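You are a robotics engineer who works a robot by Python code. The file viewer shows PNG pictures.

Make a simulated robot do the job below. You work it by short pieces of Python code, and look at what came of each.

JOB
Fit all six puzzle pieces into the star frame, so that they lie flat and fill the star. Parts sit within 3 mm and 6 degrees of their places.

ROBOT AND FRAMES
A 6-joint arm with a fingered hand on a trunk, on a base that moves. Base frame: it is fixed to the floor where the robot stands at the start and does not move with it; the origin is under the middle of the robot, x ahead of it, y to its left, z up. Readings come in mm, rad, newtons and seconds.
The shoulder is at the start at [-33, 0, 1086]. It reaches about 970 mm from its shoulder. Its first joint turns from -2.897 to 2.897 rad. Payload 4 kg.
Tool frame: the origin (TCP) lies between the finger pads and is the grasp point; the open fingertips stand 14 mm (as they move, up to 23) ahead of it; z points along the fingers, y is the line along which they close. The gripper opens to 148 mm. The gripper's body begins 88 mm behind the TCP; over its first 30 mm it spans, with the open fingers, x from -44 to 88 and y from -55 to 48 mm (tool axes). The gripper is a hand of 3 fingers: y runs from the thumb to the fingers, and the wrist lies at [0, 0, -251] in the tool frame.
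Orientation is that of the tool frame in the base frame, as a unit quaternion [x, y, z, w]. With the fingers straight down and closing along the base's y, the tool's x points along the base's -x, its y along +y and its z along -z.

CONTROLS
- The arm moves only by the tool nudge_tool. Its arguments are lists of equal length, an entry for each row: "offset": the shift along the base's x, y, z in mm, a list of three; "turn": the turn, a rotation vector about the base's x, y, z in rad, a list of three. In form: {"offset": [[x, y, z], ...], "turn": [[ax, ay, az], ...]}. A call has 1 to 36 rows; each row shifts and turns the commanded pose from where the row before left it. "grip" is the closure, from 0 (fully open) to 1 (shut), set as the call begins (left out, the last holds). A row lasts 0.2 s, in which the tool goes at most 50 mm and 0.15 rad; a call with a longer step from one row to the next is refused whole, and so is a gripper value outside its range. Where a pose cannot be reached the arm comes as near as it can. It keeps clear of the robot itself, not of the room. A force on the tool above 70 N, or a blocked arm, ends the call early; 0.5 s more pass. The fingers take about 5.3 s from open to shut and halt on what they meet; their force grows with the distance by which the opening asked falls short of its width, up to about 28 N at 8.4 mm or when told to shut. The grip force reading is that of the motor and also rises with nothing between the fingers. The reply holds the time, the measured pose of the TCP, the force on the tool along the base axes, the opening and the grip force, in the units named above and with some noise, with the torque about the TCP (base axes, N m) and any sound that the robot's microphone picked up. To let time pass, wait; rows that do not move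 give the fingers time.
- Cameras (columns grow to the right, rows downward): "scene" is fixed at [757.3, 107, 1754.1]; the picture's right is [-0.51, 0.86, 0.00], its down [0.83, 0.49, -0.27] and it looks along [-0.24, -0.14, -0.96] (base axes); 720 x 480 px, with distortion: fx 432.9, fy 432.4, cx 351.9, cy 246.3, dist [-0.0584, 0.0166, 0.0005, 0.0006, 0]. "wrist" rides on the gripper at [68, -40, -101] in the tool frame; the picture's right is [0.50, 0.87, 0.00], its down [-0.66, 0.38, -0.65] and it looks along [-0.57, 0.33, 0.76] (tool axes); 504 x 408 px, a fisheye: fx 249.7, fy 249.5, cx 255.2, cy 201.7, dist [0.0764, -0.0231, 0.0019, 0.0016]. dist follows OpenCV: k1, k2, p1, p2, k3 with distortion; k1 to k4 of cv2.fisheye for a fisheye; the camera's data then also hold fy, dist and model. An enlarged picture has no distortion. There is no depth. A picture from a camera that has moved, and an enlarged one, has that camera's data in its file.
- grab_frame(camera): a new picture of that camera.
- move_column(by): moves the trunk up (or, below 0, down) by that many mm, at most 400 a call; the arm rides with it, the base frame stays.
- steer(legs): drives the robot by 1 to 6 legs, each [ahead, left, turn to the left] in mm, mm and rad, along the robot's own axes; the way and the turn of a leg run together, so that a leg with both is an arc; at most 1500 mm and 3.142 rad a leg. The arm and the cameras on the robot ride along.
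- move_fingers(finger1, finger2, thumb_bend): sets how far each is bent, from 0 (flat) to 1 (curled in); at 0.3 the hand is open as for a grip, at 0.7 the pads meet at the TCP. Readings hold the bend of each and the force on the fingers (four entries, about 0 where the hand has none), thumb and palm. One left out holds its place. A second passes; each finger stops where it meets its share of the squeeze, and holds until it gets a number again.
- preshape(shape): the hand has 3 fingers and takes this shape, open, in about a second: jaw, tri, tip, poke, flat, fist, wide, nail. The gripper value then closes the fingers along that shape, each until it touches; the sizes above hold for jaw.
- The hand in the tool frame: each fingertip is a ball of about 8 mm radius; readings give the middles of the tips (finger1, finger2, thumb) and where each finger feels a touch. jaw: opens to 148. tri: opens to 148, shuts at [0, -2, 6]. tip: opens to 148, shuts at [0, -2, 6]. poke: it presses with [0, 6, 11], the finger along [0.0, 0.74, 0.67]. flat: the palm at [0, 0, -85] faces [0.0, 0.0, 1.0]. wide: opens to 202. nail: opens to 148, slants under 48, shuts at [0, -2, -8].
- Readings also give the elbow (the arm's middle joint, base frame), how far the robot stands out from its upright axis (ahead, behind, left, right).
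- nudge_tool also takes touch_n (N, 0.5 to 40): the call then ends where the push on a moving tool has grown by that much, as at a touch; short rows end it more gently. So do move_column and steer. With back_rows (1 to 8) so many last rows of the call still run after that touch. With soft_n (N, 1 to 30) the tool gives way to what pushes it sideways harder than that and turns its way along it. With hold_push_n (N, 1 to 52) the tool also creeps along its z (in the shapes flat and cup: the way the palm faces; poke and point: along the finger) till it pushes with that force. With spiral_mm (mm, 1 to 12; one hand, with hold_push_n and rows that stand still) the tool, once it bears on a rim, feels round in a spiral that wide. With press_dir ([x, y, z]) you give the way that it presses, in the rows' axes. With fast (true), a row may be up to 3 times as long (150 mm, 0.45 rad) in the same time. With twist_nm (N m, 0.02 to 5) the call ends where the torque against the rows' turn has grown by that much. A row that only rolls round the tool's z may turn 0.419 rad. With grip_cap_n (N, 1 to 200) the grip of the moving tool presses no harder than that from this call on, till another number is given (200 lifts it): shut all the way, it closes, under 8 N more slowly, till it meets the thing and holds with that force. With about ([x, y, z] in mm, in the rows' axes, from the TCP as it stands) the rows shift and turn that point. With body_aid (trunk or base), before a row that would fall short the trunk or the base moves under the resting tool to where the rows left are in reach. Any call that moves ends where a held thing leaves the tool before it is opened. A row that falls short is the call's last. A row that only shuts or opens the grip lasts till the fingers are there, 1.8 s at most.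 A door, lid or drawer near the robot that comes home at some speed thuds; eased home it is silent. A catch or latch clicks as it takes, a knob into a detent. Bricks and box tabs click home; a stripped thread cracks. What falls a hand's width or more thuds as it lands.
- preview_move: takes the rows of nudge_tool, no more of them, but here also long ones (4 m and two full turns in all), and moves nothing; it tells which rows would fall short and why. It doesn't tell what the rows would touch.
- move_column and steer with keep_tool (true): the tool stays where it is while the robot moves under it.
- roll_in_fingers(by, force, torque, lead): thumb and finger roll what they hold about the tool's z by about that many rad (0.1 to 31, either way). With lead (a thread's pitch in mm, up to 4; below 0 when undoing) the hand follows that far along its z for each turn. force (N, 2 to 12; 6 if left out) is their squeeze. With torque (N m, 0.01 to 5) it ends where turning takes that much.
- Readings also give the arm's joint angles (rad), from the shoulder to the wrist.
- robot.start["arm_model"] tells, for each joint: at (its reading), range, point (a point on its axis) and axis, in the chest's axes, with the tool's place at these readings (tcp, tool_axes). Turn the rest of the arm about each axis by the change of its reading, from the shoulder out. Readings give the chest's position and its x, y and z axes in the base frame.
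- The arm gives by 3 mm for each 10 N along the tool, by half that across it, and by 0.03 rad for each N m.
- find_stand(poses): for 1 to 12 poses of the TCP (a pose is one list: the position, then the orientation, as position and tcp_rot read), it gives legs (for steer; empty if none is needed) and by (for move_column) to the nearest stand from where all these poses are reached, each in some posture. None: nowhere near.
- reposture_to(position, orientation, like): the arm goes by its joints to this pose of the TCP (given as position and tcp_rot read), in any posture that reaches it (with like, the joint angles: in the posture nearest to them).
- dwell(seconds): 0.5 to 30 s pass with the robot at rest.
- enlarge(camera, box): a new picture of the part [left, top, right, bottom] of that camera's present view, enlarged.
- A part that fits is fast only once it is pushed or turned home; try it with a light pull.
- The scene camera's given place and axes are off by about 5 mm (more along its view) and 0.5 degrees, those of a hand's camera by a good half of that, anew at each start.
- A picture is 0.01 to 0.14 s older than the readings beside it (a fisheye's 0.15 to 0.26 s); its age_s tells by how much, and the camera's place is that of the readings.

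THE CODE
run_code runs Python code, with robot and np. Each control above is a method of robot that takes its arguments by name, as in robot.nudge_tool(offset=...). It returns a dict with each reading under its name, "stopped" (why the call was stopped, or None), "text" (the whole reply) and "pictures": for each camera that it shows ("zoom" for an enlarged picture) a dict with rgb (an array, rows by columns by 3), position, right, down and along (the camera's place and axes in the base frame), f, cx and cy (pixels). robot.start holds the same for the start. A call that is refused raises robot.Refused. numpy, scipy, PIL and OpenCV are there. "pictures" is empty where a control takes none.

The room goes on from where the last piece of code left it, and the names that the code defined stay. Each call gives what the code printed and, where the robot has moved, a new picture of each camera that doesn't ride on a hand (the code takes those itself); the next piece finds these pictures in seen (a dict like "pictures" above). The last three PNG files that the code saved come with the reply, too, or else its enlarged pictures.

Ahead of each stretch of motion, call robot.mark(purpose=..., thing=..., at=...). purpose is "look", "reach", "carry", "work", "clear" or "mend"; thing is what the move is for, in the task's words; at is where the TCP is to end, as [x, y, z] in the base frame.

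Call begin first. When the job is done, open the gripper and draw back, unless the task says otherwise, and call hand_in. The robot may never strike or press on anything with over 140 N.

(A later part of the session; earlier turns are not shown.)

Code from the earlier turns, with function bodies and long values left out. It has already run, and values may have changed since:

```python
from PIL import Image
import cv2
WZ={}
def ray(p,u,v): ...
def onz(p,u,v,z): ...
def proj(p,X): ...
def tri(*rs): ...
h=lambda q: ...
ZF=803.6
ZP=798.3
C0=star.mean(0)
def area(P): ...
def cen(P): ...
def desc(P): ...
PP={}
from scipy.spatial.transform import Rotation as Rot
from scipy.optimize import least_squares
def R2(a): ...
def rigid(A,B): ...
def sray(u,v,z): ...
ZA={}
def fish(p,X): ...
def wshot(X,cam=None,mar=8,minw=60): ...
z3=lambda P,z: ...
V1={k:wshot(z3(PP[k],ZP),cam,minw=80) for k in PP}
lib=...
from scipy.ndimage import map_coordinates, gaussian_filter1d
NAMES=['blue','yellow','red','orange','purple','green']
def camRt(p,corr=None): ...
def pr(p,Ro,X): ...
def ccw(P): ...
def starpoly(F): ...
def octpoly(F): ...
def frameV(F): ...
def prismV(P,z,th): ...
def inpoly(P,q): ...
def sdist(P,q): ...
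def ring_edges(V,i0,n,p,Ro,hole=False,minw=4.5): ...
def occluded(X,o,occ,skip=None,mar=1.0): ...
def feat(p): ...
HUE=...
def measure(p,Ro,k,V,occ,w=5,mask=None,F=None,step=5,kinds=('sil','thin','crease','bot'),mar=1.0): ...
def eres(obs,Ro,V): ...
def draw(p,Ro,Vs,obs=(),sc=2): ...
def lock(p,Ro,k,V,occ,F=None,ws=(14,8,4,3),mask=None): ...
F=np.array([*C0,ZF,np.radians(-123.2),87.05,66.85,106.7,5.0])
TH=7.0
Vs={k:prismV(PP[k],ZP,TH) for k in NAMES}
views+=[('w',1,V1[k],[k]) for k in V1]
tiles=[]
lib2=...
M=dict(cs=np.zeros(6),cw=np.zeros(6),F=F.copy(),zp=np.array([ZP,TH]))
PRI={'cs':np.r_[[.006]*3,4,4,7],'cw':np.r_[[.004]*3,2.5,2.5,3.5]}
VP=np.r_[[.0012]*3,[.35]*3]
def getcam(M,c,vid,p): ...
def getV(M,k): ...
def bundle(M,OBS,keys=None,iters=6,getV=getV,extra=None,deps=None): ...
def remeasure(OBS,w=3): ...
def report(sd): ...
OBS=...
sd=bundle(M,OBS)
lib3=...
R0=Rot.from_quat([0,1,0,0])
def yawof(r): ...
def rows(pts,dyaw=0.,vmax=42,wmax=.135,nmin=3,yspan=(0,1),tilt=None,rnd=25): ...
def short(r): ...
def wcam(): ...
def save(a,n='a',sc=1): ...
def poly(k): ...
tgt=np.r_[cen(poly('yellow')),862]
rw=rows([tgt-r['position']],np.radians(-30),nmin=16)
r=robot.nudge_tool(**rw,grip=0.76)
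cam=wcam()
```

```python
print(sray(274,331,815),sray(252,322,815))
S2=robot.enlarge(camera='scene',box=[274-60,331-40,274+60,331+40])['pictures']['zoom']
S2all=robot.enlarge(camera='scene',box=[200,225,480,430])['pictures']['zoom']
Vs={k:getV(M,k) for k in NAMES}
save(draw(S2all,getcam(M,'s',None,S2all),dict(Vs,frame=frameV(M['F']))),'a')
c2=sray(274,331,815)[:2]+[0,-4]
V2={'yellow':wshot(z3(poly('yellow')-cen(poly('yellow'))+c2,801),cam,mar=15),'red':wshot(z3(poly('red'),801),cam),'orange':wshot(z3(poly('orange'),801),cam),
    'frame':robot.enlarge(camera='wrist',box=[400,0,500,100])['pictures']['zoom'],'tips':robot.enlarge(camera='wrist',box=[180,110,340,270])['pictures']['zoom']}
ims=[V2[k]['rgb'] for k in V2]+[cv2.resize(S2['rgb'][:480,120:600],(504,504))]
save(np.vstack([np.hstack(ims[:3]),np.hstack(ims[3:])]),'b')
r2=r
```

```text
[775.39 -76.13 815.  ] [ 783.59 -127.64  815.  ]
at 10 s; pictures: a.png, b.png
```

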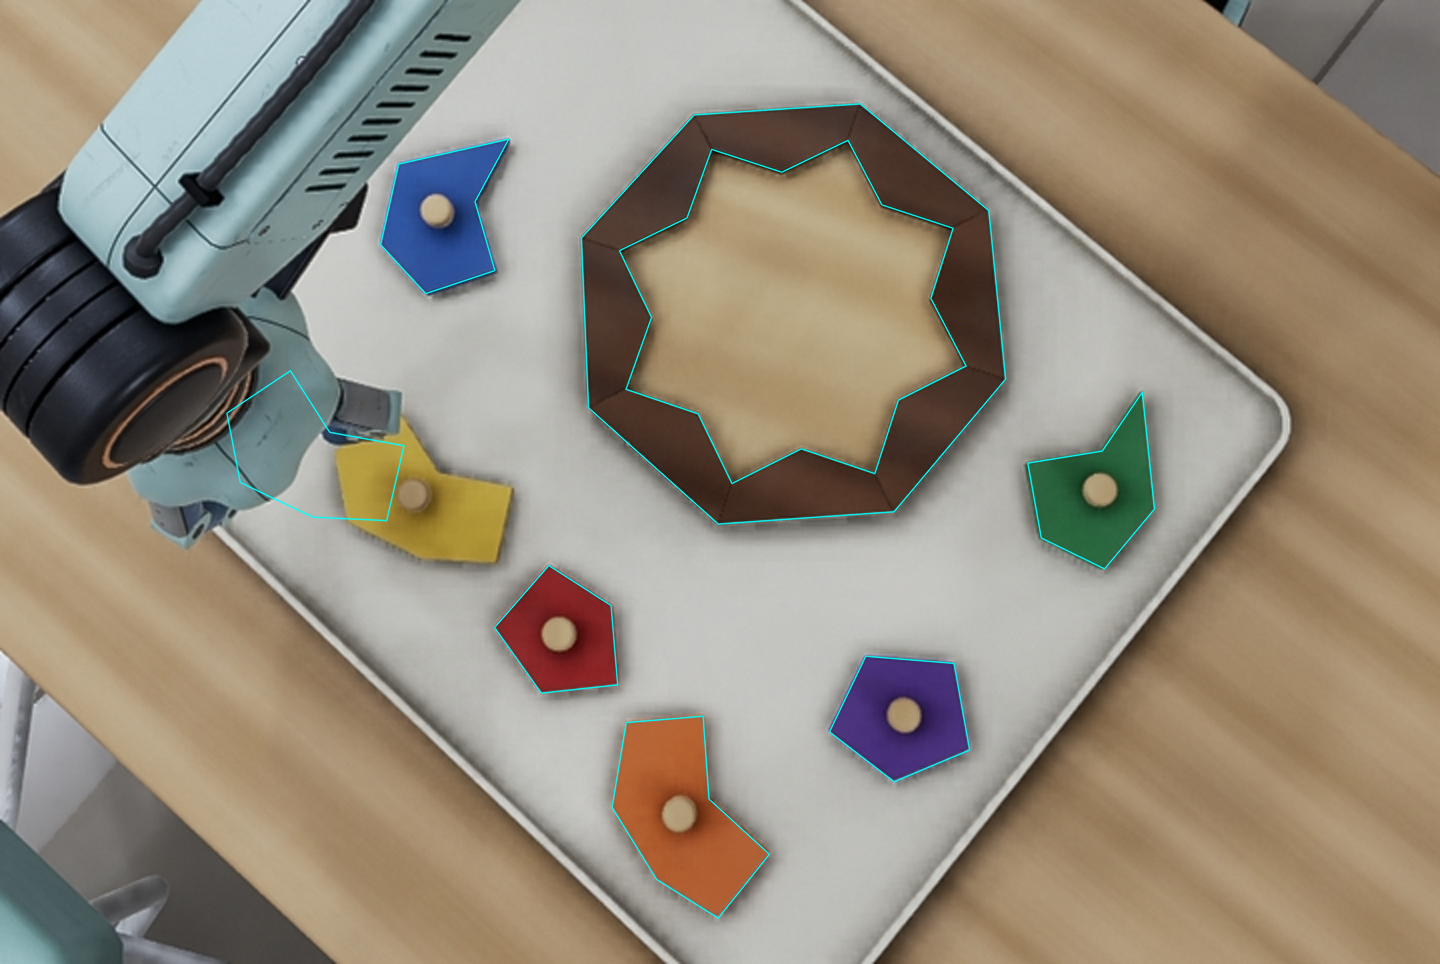

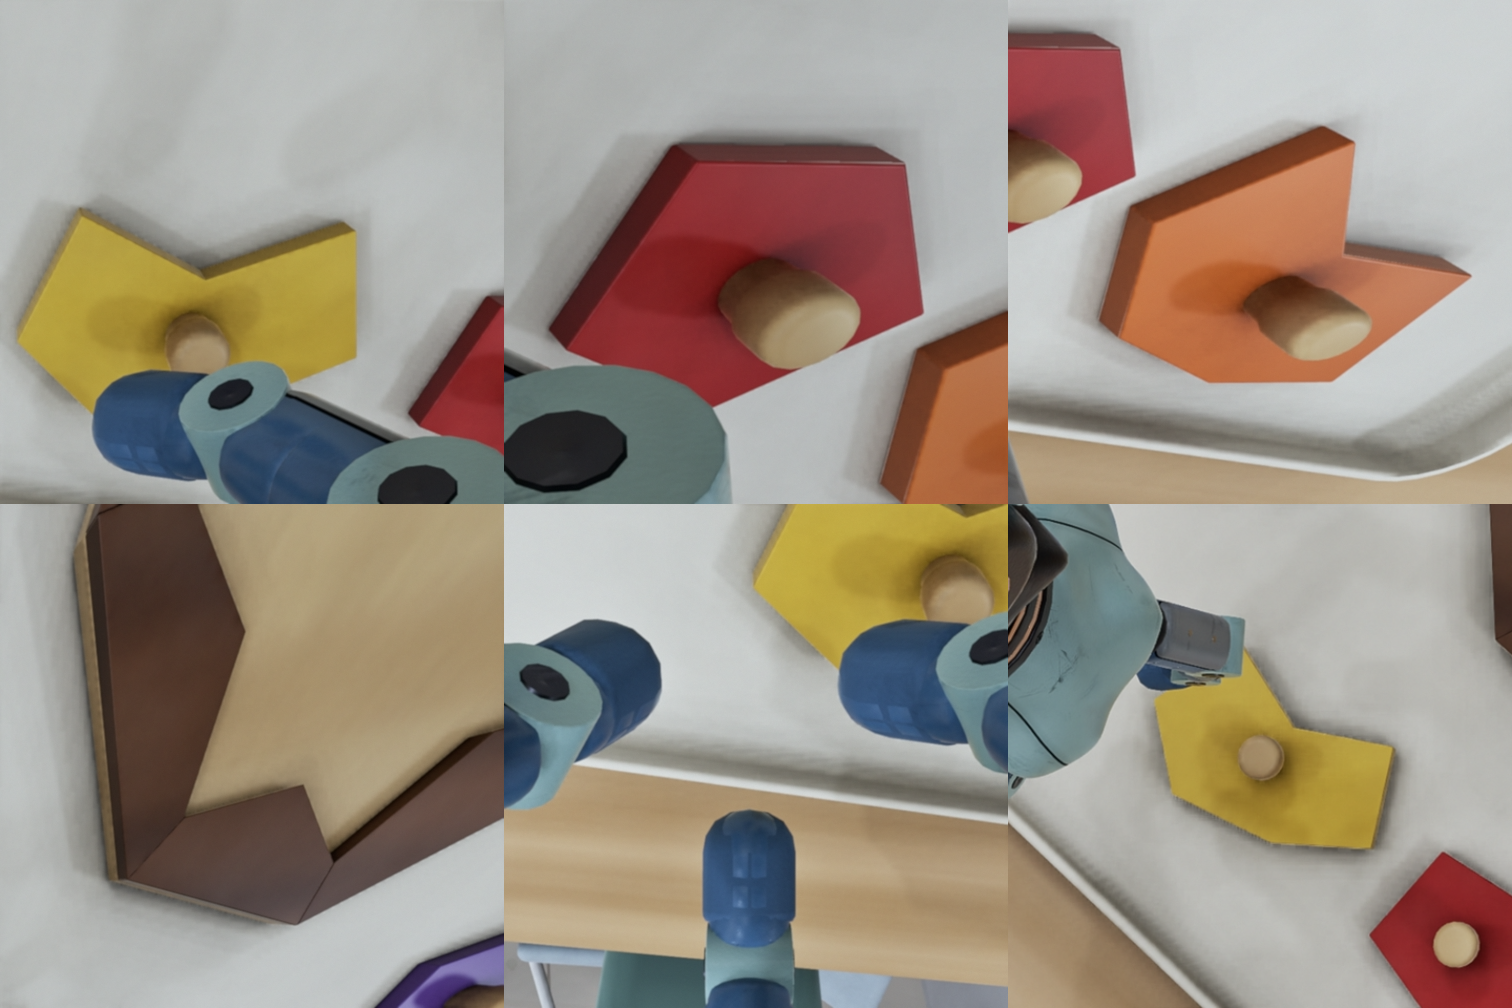

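```python
lib4=r'''
def base(k): return k if isinstance(k,str) else k[0]
def getV(M,k):
    if k=='frame': return frameV(M['F'])
    if isinstance(k,str): return prismV(M[k].reshape(-1,2),*M['zp'])
    q=M[k]
    if k[0]=='frame': return frameV(np.r_[q[:2],M['F'][2],q[2],M['F'][4:]])
    P=M[k[0]].reshape(-1,2); P=P-cen(P)
    if len(q)==3:
        z=M['zp'][0] if k[1].startswith('t') else M['F'][2]-M['F'][7]+M['zp'][1]
        return prismV(P@R2(q[2]).T+q[:2],z,M['zp'][1])
    V=prismV(P@R2(q[2]).T,0,M['zp'][1])
    return Rot.from_rotvec([q[4],q[5],0]).apply(V)+[q[0],q[1],q[3]]
def deps(k):
    if k=='frame': return ['F']
    if isinstance(k,str): return [k,'zp']
    return [k,'F'] if k[0]=='frame' else [k,k[0],'zp']+(['F'] if k[1].startswith('i') else [])
def BA(OBS,keys=None,iters=4,extra=None): return bundle(M,OBS,keys,iters,getV,extra,deps)
def fmask(p,q):
    "fingers: steel blue, pale teal and black parts, by colour"
    if 'fm' not in p:
        hsv=cv2.cvtColor(cv2.GaussianBlur(np.asarray(p['rgb']).astype(np.uint8),(0,0),1.2),cv2.COLOR_RGB2HSV_FULL).astype(float); hh=hsv[...,0]*360/256
        m=((hh>160)&(hh<222)&(hsv[...,1]>40)&(hsv[...,1]<165)).astype(np.uint8)
        m=cv2.morphologyEx(m,cv2.MORPH_OPEN,np.ones((9,9),np.uint8)); p['fm']=cv2.dilate(m,np.ones((13,13),np.uint8))>0
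    H,W=p['fm'].shape
    return p['fm'][np.clip(q[:,1].round().astype(int),0,H-1),np.clip(q[:,0].round().astype(int),0,W-1)]
def meas(c,vid,p,k,state,w=3,**kw):
    occ={base(s):getV(M,s) for s in state}
    return measure(p,getcam(M,c,vid,p),base(k),getV(M,k),occ,w=w,F=M['F'],mask=fmask if c=='w' else None,**kw)
def acquire(c,vid,p,k,state,ws=(25,14,8,4,3)):
    occ={base(s):getV(M,s) for s in state}
    ob,Ro=lock(p,getcam(M,c,vid,p),base(k),getV(M,k),occ,M['F'],ws=ws,mask=fmask if c=='w' else None)
    return ob
def report(sd):
    for k in sd:
        if k not in NAMES:
            s=np.r_[[1000]*3,1,1,1] if (k in ('cs','cw') or k[0]=='v') else (np.array([1,1,57.296,1,57.296,57.296])[:len(M[k])] if isinstance(k,tuple) else (np.array([1,1,1,57.296,1,1,1,1]) if k=='F' else 1))
            print(k,M[k]*s,'+-',sd[k]*s)
def stats(O):
    for c,vid,p,k,ob in O:
        e=eres(ob,getcam(M,c,vid,p),getV(M,k)) if len(ob) else np.zeros(1)
        print('  ',c,vid,k,len(ob),'edges',len(set(ob[:,0])),'sd',np.std(e).round(2),'mean',np.mean(e).round(2))
def sheet(O,n='a',cols=3):
    ps=[]
    for o in O:
        if not any(o[2] is q for q in ps): ps.append(o[2])
    T=[]
    for p in ps:
        oo=[o for o in O if o[2] is p]
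        im=draw(p,getcam(M,*oo[0][:3]),{base(o[3]):getV(M,o[3]) for o in oo},[o[4] for o in oo],1)
        T.append(im if im.shape[:2]==(504,504) else cv2.resize(im[:480,120:600],(504,504)))
    cols=min(cols,len(T))
    while len(T)%cols: T.append(np.zeros((504,504,3),np.uint8))
    save(np.vstack([np.hstack(T[i:i+cols]) for i in range(0,len(T),cols)]),n)
'''
exec(lib4)
Y=('yellow','t1'); M[Y]=np.r_[cen(poly('yellow'))+[-8,50.5],0.]
state=['blue',Y,'red','orange','purple','green']
L=[('s',None,S2,Y),('w',2,V2['yellow'],Y),('w',2,V2['red'],'red'),('w',2,V2['orange'],'orange'),('w',2,V2['frame'],'frame')]
N=[(*l,acquire(*l,state)) for l in L]
for w_ in (6,4,3):
    sd=BA(OBS+N); N=[(*l,meas(*l,state,w_)) for l in L]
sd=BA(OBS+N); report(sd); stats(N); sheet(N)
Ro=getcam(M,'w',2,V2['tips']); Rt=Rot.from_quat(r['tcp_rot'])
tips=Rt.apply(r['fingertips'])+r['position']; uv=pr(V2['tips'],Ro,tips); im=cv2.resize(V2['tips']['rgb'],None,fx=2,fy=2)
for t,q in zip(tips,uv): cv2.circle(im,(int(q[0]*2),int(q[1]*2)),int(2*8*V2['tips']['f']/((t-Ro[1])@Ro[0][:,2])),(255,0,0),1)
save(im,'b')
```

```text
cs [ 0.43 -4.57 -7.66 -1.91  3.9  -3.99] +- [1.7  1.46 1.95 2.08 2.32 2.9 ]
cw [ 0.04  0.41  0.34 -3.46  1.8   3.37] +- [0.76 1.43 1.6  1.42 2.02 2.38]
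F [ 616.96   25.77  802.47 -122.69   87.98   67.38  107.64    5.55] +- [1.84 1.71 2.78 0.12 0.16 0.12 0.19 0.08]
zp [797.35   7.21] +- [2.78 0.05]
('v', 0) [-0.45  0.72 -1.82  0.06 -0.31 -0.39] +- [0.75 0.75 0.72 0.31 0.27 0.29]
('v', 1) [ 0.44 -0.03  0.28  0.07  0.37  0.56] +- [0.74 0.74 0.71 0.29 0.28 0.25]
('yellow', 't1') [786.15 -90.32  -1.33] +- [1.62 1.47 0.12]
('v', 2) [ 0.02 -0.66  1.57 -0.19 -0.03 -0.14] +- [0.82 0.78 0.77 0.34 0.31 0.33]
   s None ('yellow', 't1') 19 edges 3 sd 1.07 mean 1.97
   w 2 ('yellow', 't1') 228 edges 9 sd 0.12 mean -0.01
   w 2 red 214 edges 7 sd 0.58 mean -0.02
   w 2 orange 272 edges 10 sd 0.27 mean -0.05
   w 2 frame 288 edges 10 sd 0.15 mean -0.0
at 10 s; pictures: a.png, b.png
```

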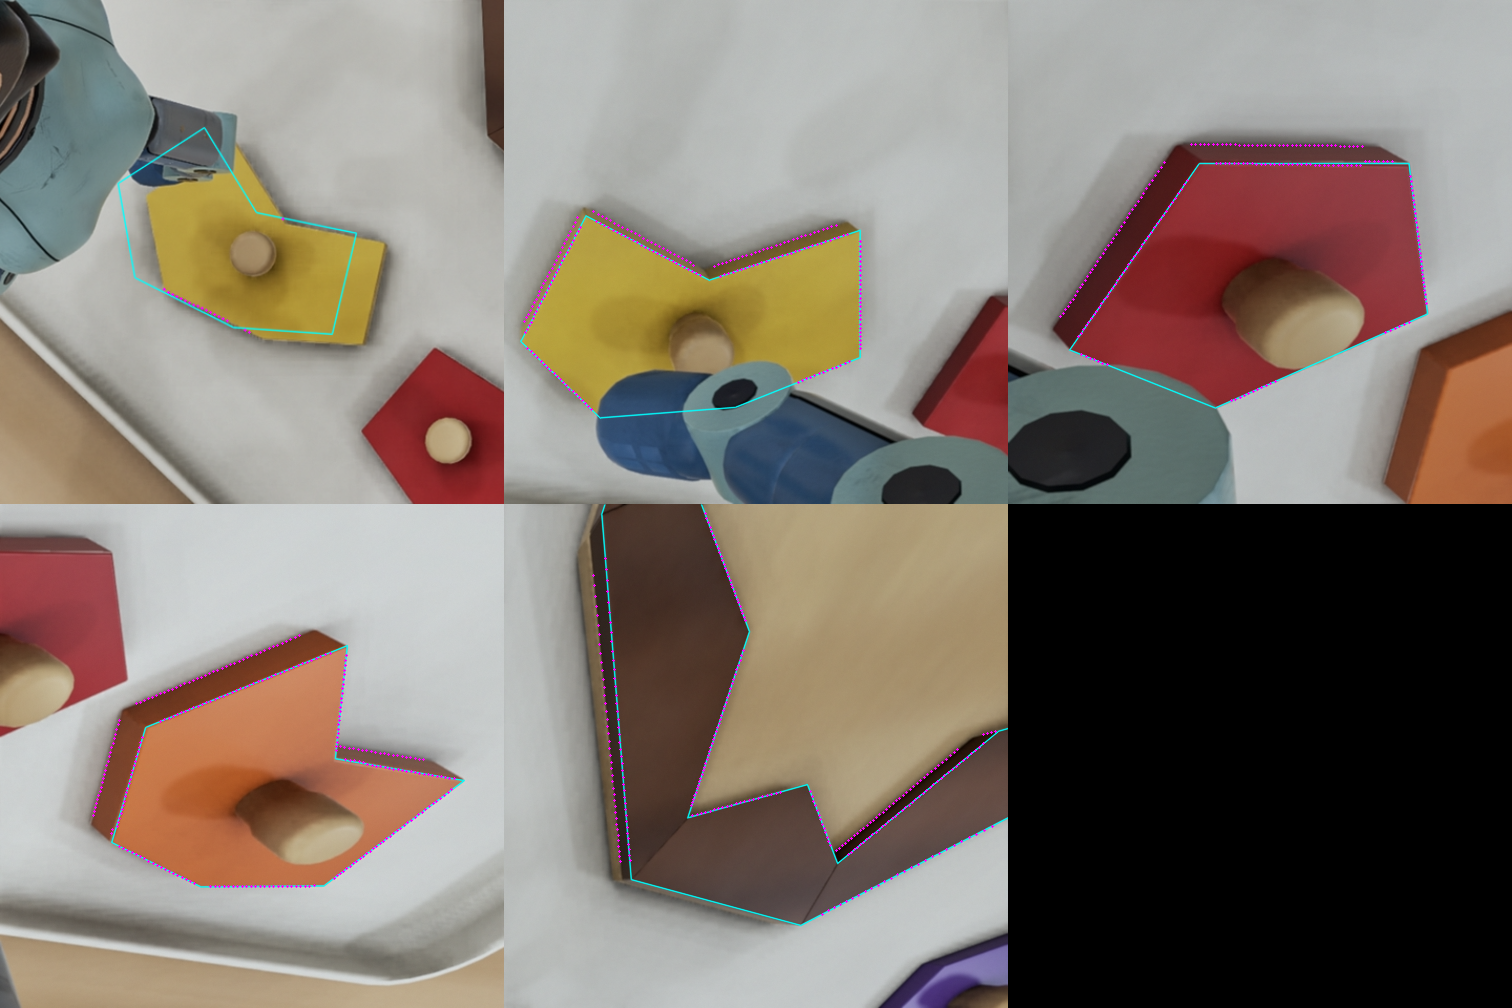

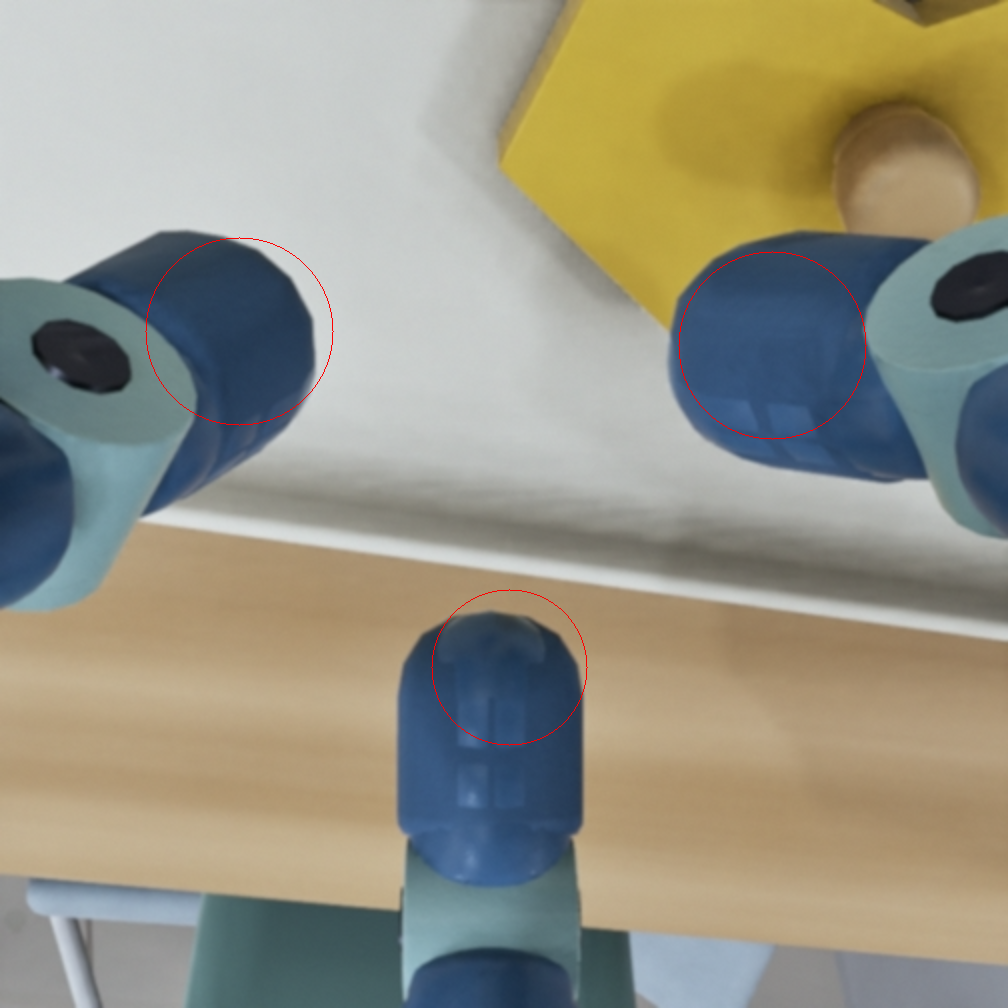

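```python
r=robot.dwell(seconds=0.5); short(r)
cam=wcam()
S2=robot.enlarge(camera='scene',box=[274-60,331-40,274+60,331+40])['pictures']['zoom']
V2={'yellow':wshot(getV(M,Y)+[0,10,0],cam,mar=15),'red':wshot(getV(M,'red'),cam),'orange':wshot(getV(M,'orange'),cam),
    'frame':robot.enlarge(camera='wrist',box=[400,0,500,100])['pictures']['zoom'],'tips':robot.enlarge(camera='wrist',box=[180,110,340,270])['pictures']['zoom']}
M[Y]+=[-1.5,10,0]
L=[('s',None,S2,Y),('w',2,V2['yellow'],Y),('w',2,V2['red'],'red'),('w',2,V2['orange'],'orange'),('w',2,V2['frame'],'frame')]
N=[(*l,acquire(*l,state)) for l in L]
for w_ in (6,4,3):
    sd=BA(OBS+N); N=[(*l,meas(*l,state,w_)) for l in L]
sd=BA(OBS+N); report(sd); stats(N); sheet(N)
def showtips(p,vid,r,n='b'):
    Ro=getcam(M,'w',vid,p); Rt=Rot.from_quat(r['tcp_rot'])
    tips=Rt.apply(r['fingertips'])+r['position']; uv=pr(p,Ro,tips); im=cv2.resize(p['rgb'],None,fx=2,fy=2)
    for t,q in zip(tips,uv): cv2.circle(im,(int(q[0]*2),int(q[1]*2)),int(2*8*p['f']/((t-Ro[1])@Ro[0][:,2])),(255,0,0),1)
    save(im,n)
showtips(V2['tips'],2,r)
```

```text
t 10.1 pos [789.0, -135.9, 861.9] rot mrad [-3.49 -5.28 -0.  ] yaw -30.02 F [0.5, -0.3, -0.5] w 35.9 gf 0.0 
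  ff [0.1, 0.0, 0.1, 0.0, 0.0, 0.1] tips [[21.6, 13.2, 5.6], [-22.6, 13.9, 6.5], [-0.3, -26.1, 6.8]] q [0.229, 0.998, 0.0, 0.784, 0.038, 1.197, -1.288] stopped None
cs [ 0.55 -4.43 -7.61 -2.01  3.97 -3.84] +- [1.69 1.42 1.94 2.05 2.31 2.9 ]
cw [-0.05  0.69  0.16 -3.44  1.88  3.44] +- [0.76 1.43 1.6  1.4  2.02 2.38]
F [ 616.92   25.77  802.66 -122.69   87.94   67.36  107.61    5.54] +- [1.84 1.68 2.78 0.12 0.16 0.12 0.19 0.08]
zp [797.55   7.2 ] +- [2.78 0.05]
('v', 0) [-0.41  0.52 -1.61  0.05 -0.28 -0.38] +- [0.75 0.76 0.71 0.31 0.26 0.29]
('v', 1) [ 0.49 -0.21  0.53  0.07  0.36  0.54] +- [0.74 0.74 0.71 0.29 0.28 0.25]
('yellow', 't1') [784.07 -79.54  -0.67] +- [1.64 1.47 0.11]
('v', 2) [-0.09 -0.26  1.09 -0.19 -0.04 -0.12] +- [0.81 0.78 0.74 0.34 0.31 0.33]
   s None ('yellow', 't1') 118 edges 7 sd 0.44 mean 0.3
   w 2 ('yellow', 't1') 250 edges 9 sd 0.14 mean -0.04
   w 2 red 213 edges 7 sd 0.57 mean -0.01
   w 2 orange 269 edges 10 sd 0.29 mean -0.07
   w 2 frame 287 edges 10 sd 0.15 mean -0.01
at 10 s; pictures: scene, a.png, b.png
```

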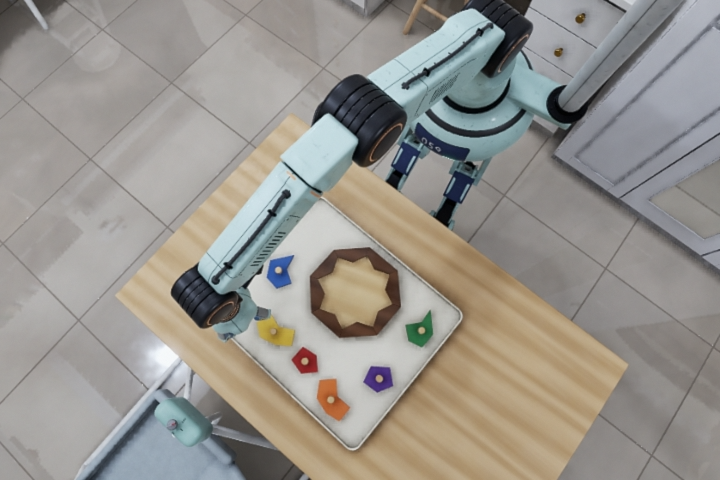

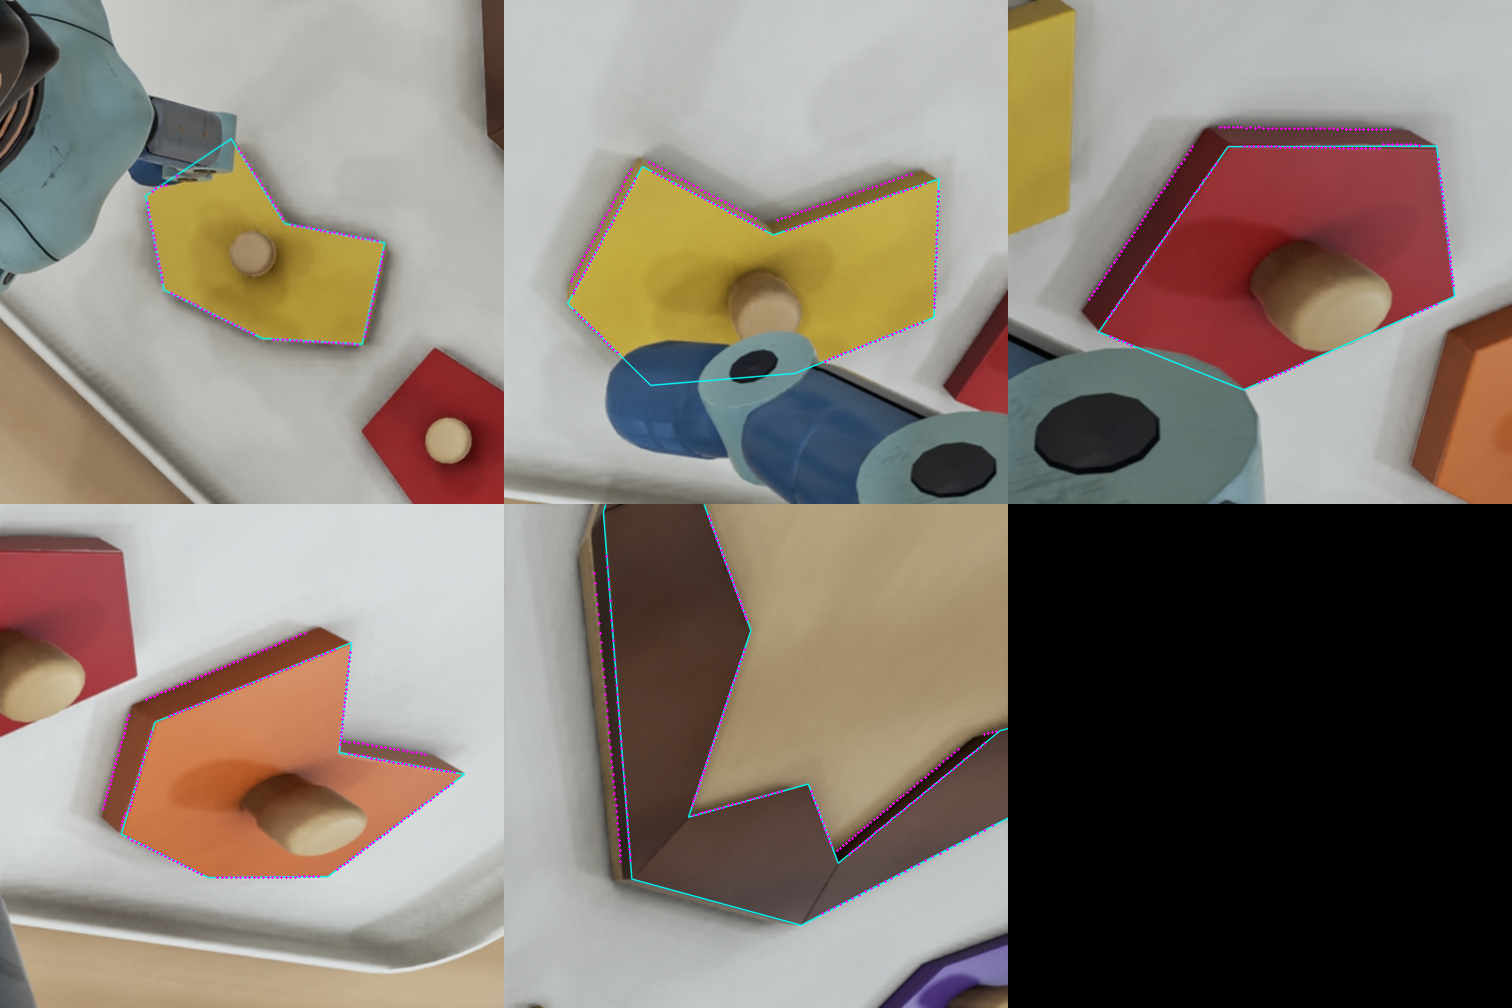

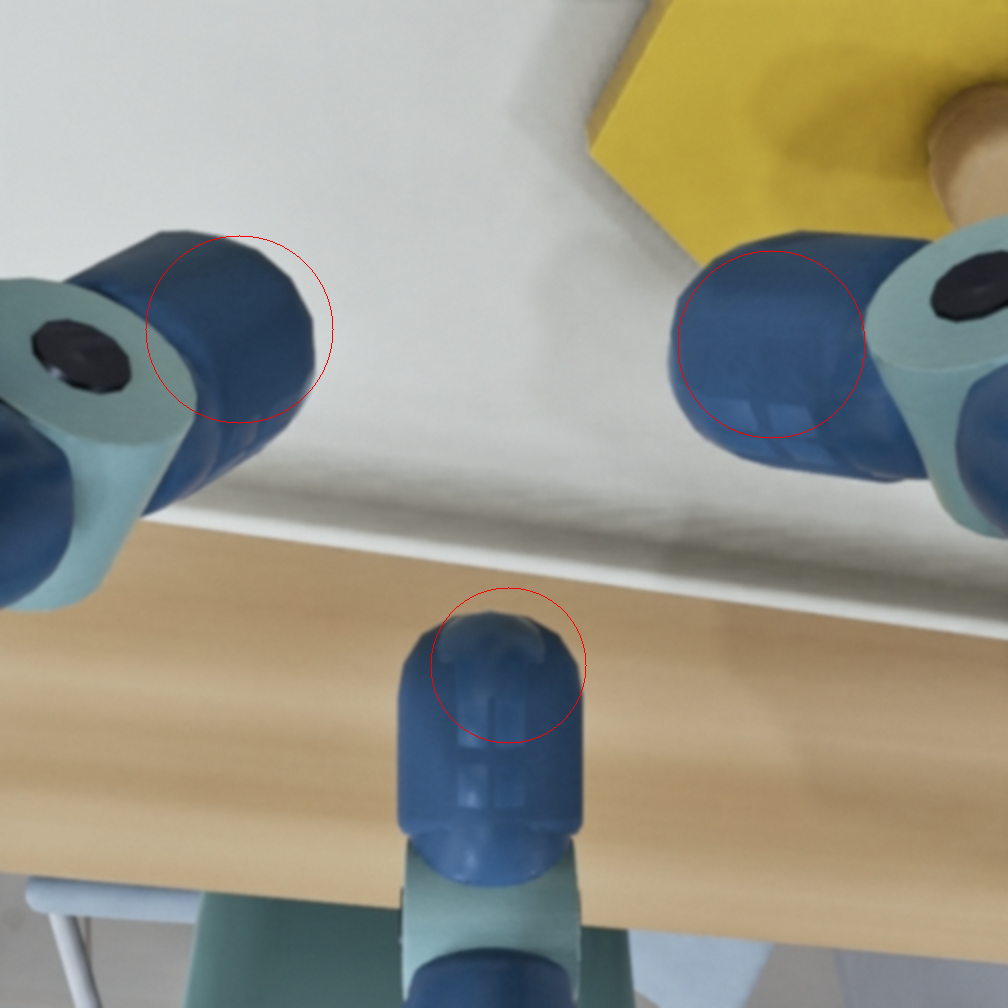

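```python
OBS+=N
EX=[(lambda M:np.array([(M['cw'][3]+130*M['cw'][1]+1.9)/.5,(M['cw'][4]-130*M['cw'][0]-0.2)/1.0]),['cw'],False)]
PRI[('v',0)]=np.r_[[.003]*3,[1.5]*3]; VP=np.r_[[.0012]*3,[.5]*3]
sd=BA(OBS,extra=EX); report(sd)
def cray(p,vid,u,v):
    R,o=getcam(M,'w',vid,p); d=R@[(u-p['cx'])/p['f'],(v-p['cy'])/p['f'],1]; return o,d/np.linalg.norm(d)
for k,uv in [('red',(339,316)),('orange',(325,328))]:
    print(k,tri((np.r_[cen(poly(k)),0],np.array([0,0,1.])),cray(V2[k],2,*uv)),M['zp'])
g=np.r_[M[Y][:2],M['zp'][0]+19]; d=g-r['position']; print(g,d)
rw=rows([[d[0],d[1],-10],d],vmax=20,nmin=8,tilt=np.array([.0035,.005]),rnd=18)
def still(rw,n=2): return dict(offset=rw['offset']+[[0,0,0]]*n,turn=rw['turn']+[[0,0,0]]*n)
robot.mark(purpose='reach',thing='yellow puzzle piece',at=g.tolist())
r=robot.nudge_tool(**still(rw)); short(r)
cam=wcam(); save(cam['rgb'],'a',2)
P3=wshot(getV(M,Y),cam,mar=10); save(P3['rgb'],'b',2)
```

```text
cs [ 0.61 -4.25 -8.44  0.19  3.33 -5.52] +- [1.69 1.43 2.25 1.69 2.36 2.24]
cw [ 0.11  1.1   0.24 -2.07  0.36  2.98] +- [0.89 1.68 1.86 0.53 0.91 2.25]
F [ 615.     27.51  801.21 -122.64   88.24   67.59  107.97    5.56] +- [1.8  0.88 1.96 0.13 0.18 0.13 0.2  0.08]
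zp [796.08   7.23] +- [1.96 0.05]
('v', 0) [-0.63  0.59 -2.3   0.33 -0.69 -1.24] +- [0.93 0.96 0.86 0.68 0.49 0.6 ]
('v', 1) [ 0.29  0.1  -0.1   0.16  0.35  0.15] +- [0.86 0.85 0.83 0.45 0.38 0.45]
('yellow', 't1') [782.79 -78.03  -0.67] +- [1.62 0.72 0.11]
('v', 2) [-0.21 -0.12  0.49 -0.31 -0.23  0.05] +- [0.88 0.86 0.84 0.48 0.39 0.47]
red (array([800.55,  14.33, 812.47]), [np.float64(0.157323739107489), np.float64(0.15732373910743472)]) [796.08   7.23]
orange (array([838.79, 102.69, 811.46]), [np.float64(0.04299220737626346), np.float64(0.04299220737610428)]) [796.08   7.23]
[782.79 -78.03 815.08] [ -6.21  57.87 -46.82]
t 12.2 pos [781.3, -77.3, 815.8] rot mrad [ 5.28 -3.49 -0.  ] yaw -30.02 F [0.2, 0.3, 0.4] w 35.9 gf 0.1 
  ff [0.0, 0.0, 0.1, 0.1, 0.0, 0.0] tips [[21.6, 13.2, 5.6], [-22.6, 13.9, 6.5], [-0.3, -26.1, 6.8]] q [0.145, 0.998, 0.0, 0.918, 0.033, 1.065, -1.206] stopped None
at 12 s; pictures: scene, a.png, b.png
```

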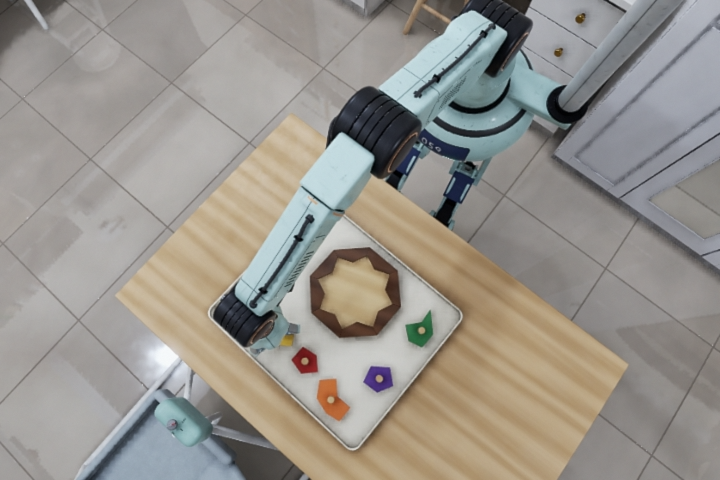

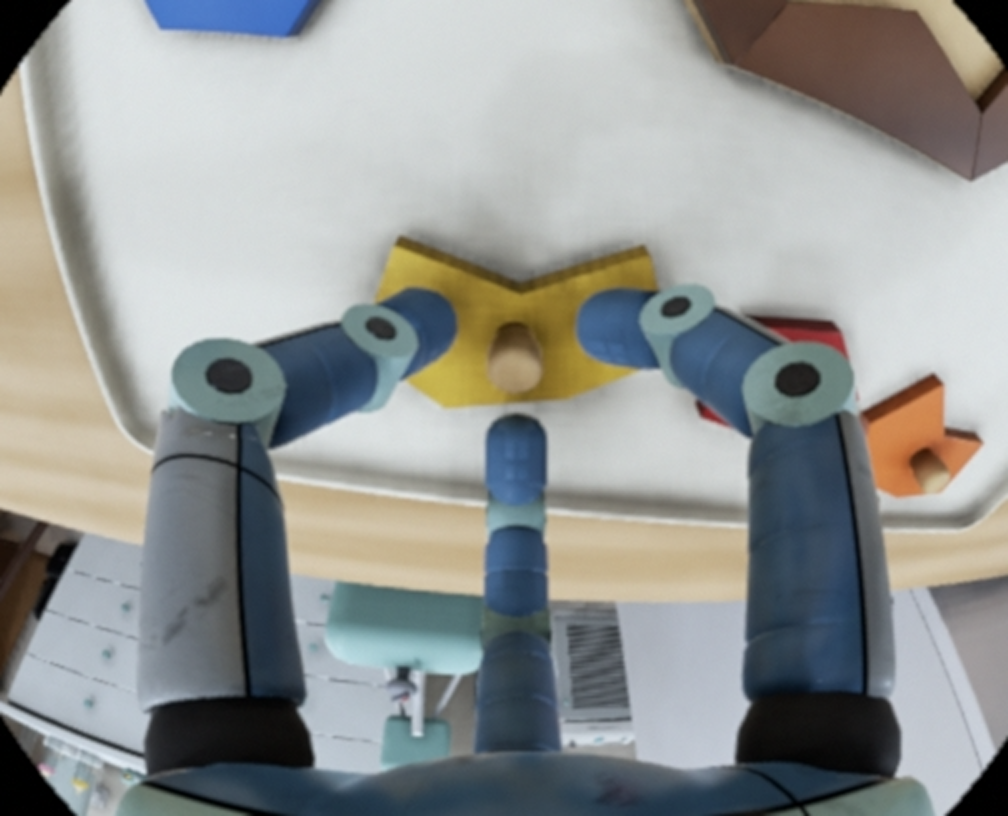

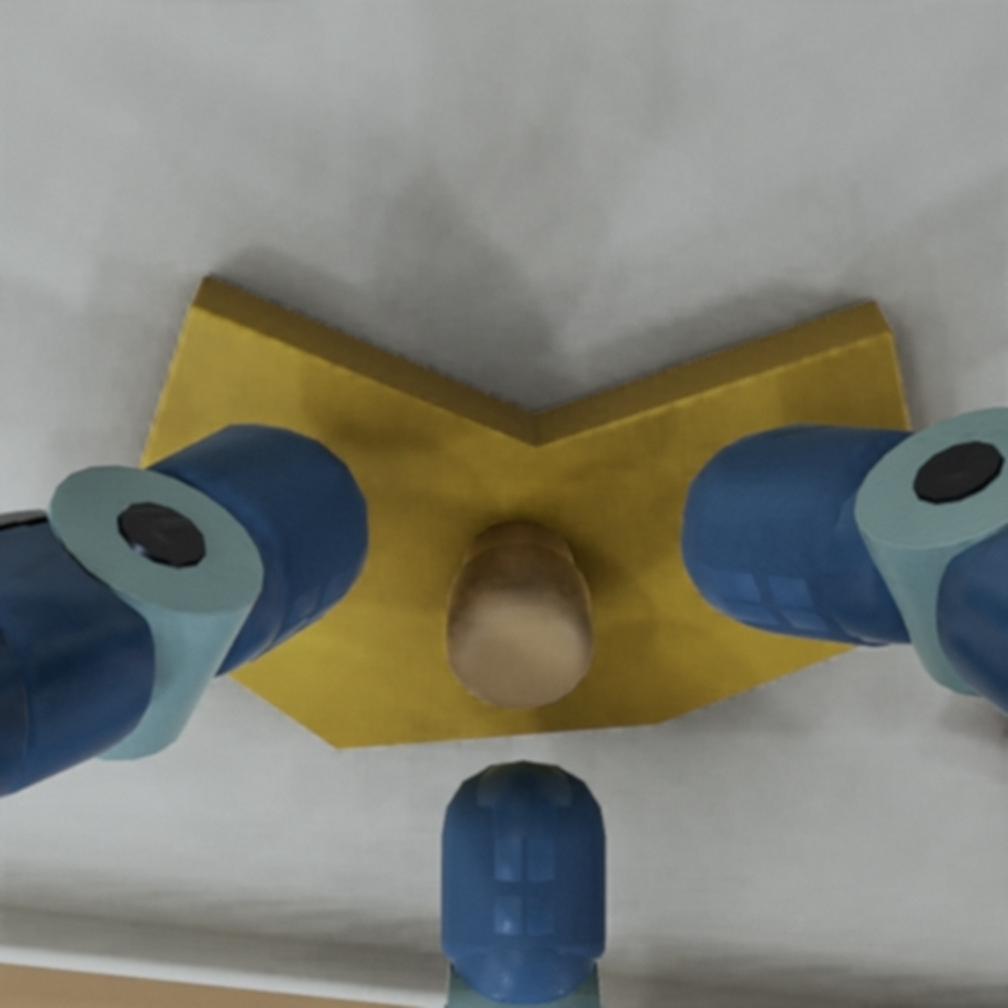

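```python
def addview(L,state,ws=(6,4,3),show='a',keep=True,acq=(25,14,8,4,3)):
    global OBS
    N=[(*l,acquire(*l,state,acq)) for l in L]
    for w_ in ws:
        sd=BA(OBS+N,extra=EX,iters=3); N=[(*l,meas(*l,state,w_)) for l in L]
    sd=BA(OBS+N,extra=EX); stats(N)
    if show: sheet(N,show)
    if keep: OBS=OBS+N
    return sd,N
L=[('w',3,P3,Y),('w',3,robot.enlarge(camera='wrist',box=[350,0,500,150])['pictures']['zoom'],'frame'),('w',3,wshot(getV(M,'orange'),cam),'orange')]
sd,N=addview(L,state); report(sd)
tc=Rot.from_quat(r['tcp_rot']).apply(np.mean(r['fingertips'],0))+r['position']; print('tip centre',tc)
d=M[Y][:2]-tc[:2]; print(d)
assert np.linalg.norm(d)<4
off=[[d[0]/2,d[1]/2,-1]]*2+[[0,0,-.6]]*9
r=robot.nudge_tool(offset=off,turn=[[0,0,0]]*len(off),touch_n=2.0); print(r['text']); short(r)
```

```text
w 3 ('yellow', 't1') 226 edges 9 sd 0.11 mean -0.03
   w 3 frame 217 edges 8 sd 0.19 mean -0.05
   w 3 orange 211 edges 10 sd 0.2 mean -0.04
cs [ 0.78 -4.39 -8.6   0.48  3.51 -5.63] +- [1.67 1.4  2.12 1.62 2.31 2.13]
cw [-0.49  1.73 -0.47 -2.11  0.3   3.02] +- [0.78 1.55 1.73 0.52 0.9  2.22]
F [ 614.9    27.64  800.98 -122.64   88.28   67.63  108.01    5.62] +- [1.73 0.76 1.9  0.13 0.15 0.11 0.17 0.07]
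zp [795.84   7.25] +- [1.9  0.04]
('v', 0) [-0.04  0.11 -1.74  0.38 -0.84 -1.29] +- [0.83 0.85 0.73 0.67 0.44 0.59]
('v', 1) [ 0.9  -0.31  0.44  0.18  0.26  0.15] +- [0.76 0.75 0.7  0.45 0.34 0.44]
('yellow', 't1') [782.75 -77.9   -0.69] +- [1.52 0.6  0.11]
('v', 2) [ 0.18 -0.73  1.01 -0.14 -0.36  0.1 ] +- [0.77 0.73 0.71 0.34 0.31 0.34]
('v', 3) [-1.15  1.19 -1.21 -0.15  0.25 -0.05] +- [0.78 0.74 0.69 0.36 0.32 0.37]
tip centre [781.86 -77.19 809.5 ]
[ 0.89 -0.7 ]
time_s: 14.8
position: [783.3, -78.7, 808.7]
tcp_rot: [0.259, 0.966, 0.003, 0.001]
contact_force: [0.5, 0.5, 0.8]
wrist_torque: [0.0, 0.0, -0.02]
grip_width: 35.9
grasp_force: 0.1
shape: jaw
bend: [0.61, 0.61, 0.6]
finger forces: [0.1, 0.0, 0.0, 0.0, 0.1, 0.0]
fingertips: [[21.6, 13.2, 5.6], [-22.6, 13.9, 6.5], [-0.3, -26.1, 6.8]]
joint angles: [0.145, 1.012, 0.0, 0.913, 0.033, 1.056, -1.208]
elbow: [466.2, -30.0, 1193.5]
joints allow a turn about the tool's z of: [4.189, -1.745]
trunk travel left (down, up): [-238.0, 78.0]
robot x, y, heading: [141.4, 19.8, 0.002]
stands out: [705.0, 298.0, 354.0, 260.0]
chest position: [79.9, 17.7, 1090.5]
chest axes: [[0.9869, 0.0, -0.1615], [0.0, 1.0, 0.0], [0.1615, 0.0, 0.9869]]
stops so far: 1
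t 14.8 pos [783.3, -78.7, 808.7] rot mrad [ 5.28 -3.49 -0.  ] yaw -30.02 F [0.5, 0.5, 0.8] w 35.9 gf 0.1 
  ff [0.1, 0.0, 0.0, 0.0, 0.1, 0.0] tips [[21.6, 13.2, 5.6], [-22.6, 13.9, 6.5], [-0.3, -26.1, 6.8]] q [0.145, 1.012, 0.0, 0.913, 0.033, 1.056, -1.208] stopped None
at 15 s; pictures: scene, a.png
```

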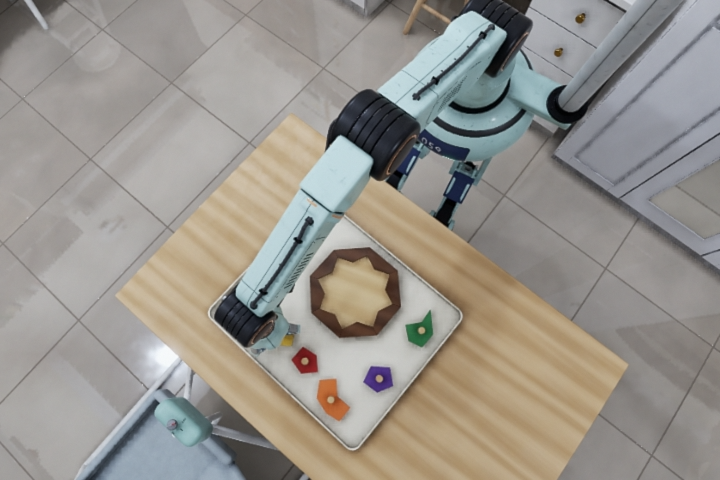

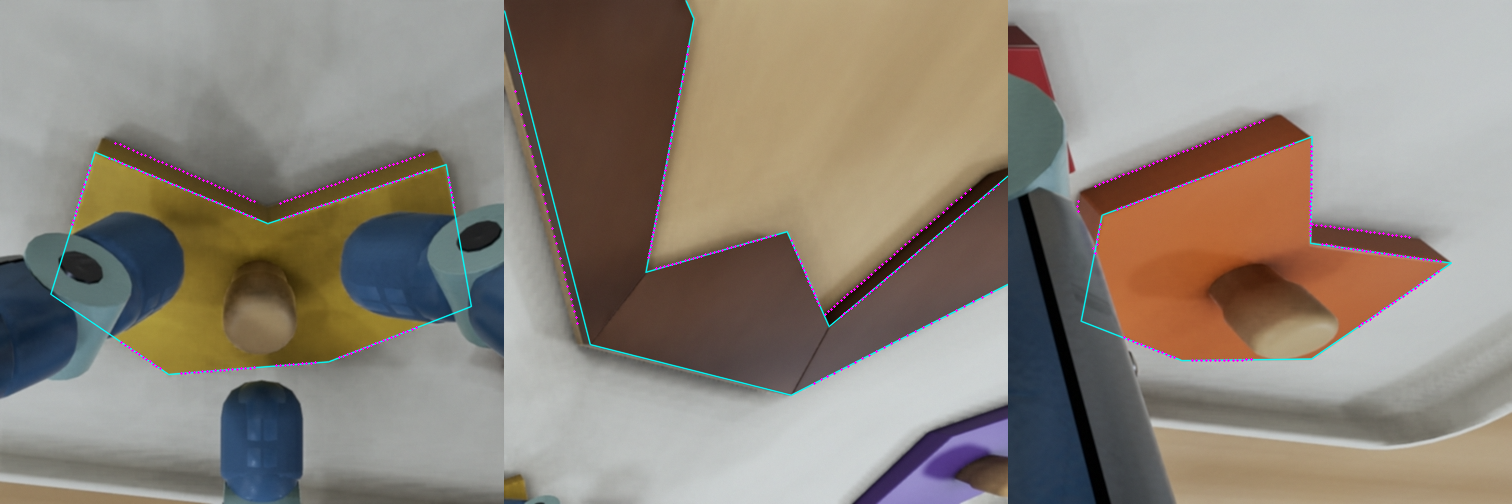

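```python
off=[[-.3,0,-.5]]*2+[[0,0,-.5]]*6
r=robot.nudge_tool(offset=off,turn=[[0,0,0]]*len(off),touch_n=2.0); print(r['text']); short(r)
cam=wcam(); P4=wshot(getV(M,Y),cam,mar=10); save(P4['rgb'],'b',2)
```

```text
time_s: 16.9
position: [782.6, -77.1, 807.4]
tcp_rot: [0.259, 0.966, 0.003, 0.001]
contact_force: [-0.4, -0.8, 0.2]
wrist_torque: [0.01, 0.0, 0.01]
grip_width: 36.2
grasp_force: 0.1
shape: jaw
bend: [0.6, 0.6, 0.6]
finger forces: [0.1, 0.2, 0.0, 0.0, 0.1, 0.1]
fingertips: [[23.2, 13.8, 6.0], [-22.6, 13.9, 6.5], [-0.3, -26.1, 6.8]]
joint angles: [0.147, 1.016, 0.0, 0.911, 0.033, 1.056, -1.208]
elbow: [465.9, -30.9, 1194.6]
joints allow a turn about the tool's z of: [4.189, -1.745]
trunk travel left (down, up): [-239.0, 78.0]
robot x, y, heading: [141.4, 19.8, 0.002]
stands out: [706.0, 298.0, 354.0, 260.0]
chest position: [79.9, 17.7, 1090.5]
chest axes: [[0.9869, 0.0, -0.1615], [0.0, 1.0, 0.0], [0.1615, 0.0, 0.9869]]
stops so far: 1
stopped in row 8: the force on the tool changed by as much as was asked; the commanded pose now lies on the row's line, as far along as the tool got
t 16.9 pos [782.6, -77.1, 807.4] rot mrad [ 5.28 -3.49 -0.  ] yaw -30.02 F [-0.4, -0.8, 0.2] w 36.2 gf 0.1 
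  ff [0.1, 0.2, 0.0, 0.0, 0.1, 0.1] tips [[23.2, 13.8, 6.0], [-22.6, 13.9, 6.5], [-0.3, -26.1, 6.8]] q [0.147, 1.016, 0.0, 0.911, 0.033, 1.056, -1.208] stopped stopped in row 8: the force on the tool changed by as much as was asked; the commanded pose now lies on the row's line, as far along as the tool got
at 17 s; pictures: scene, b.png
```

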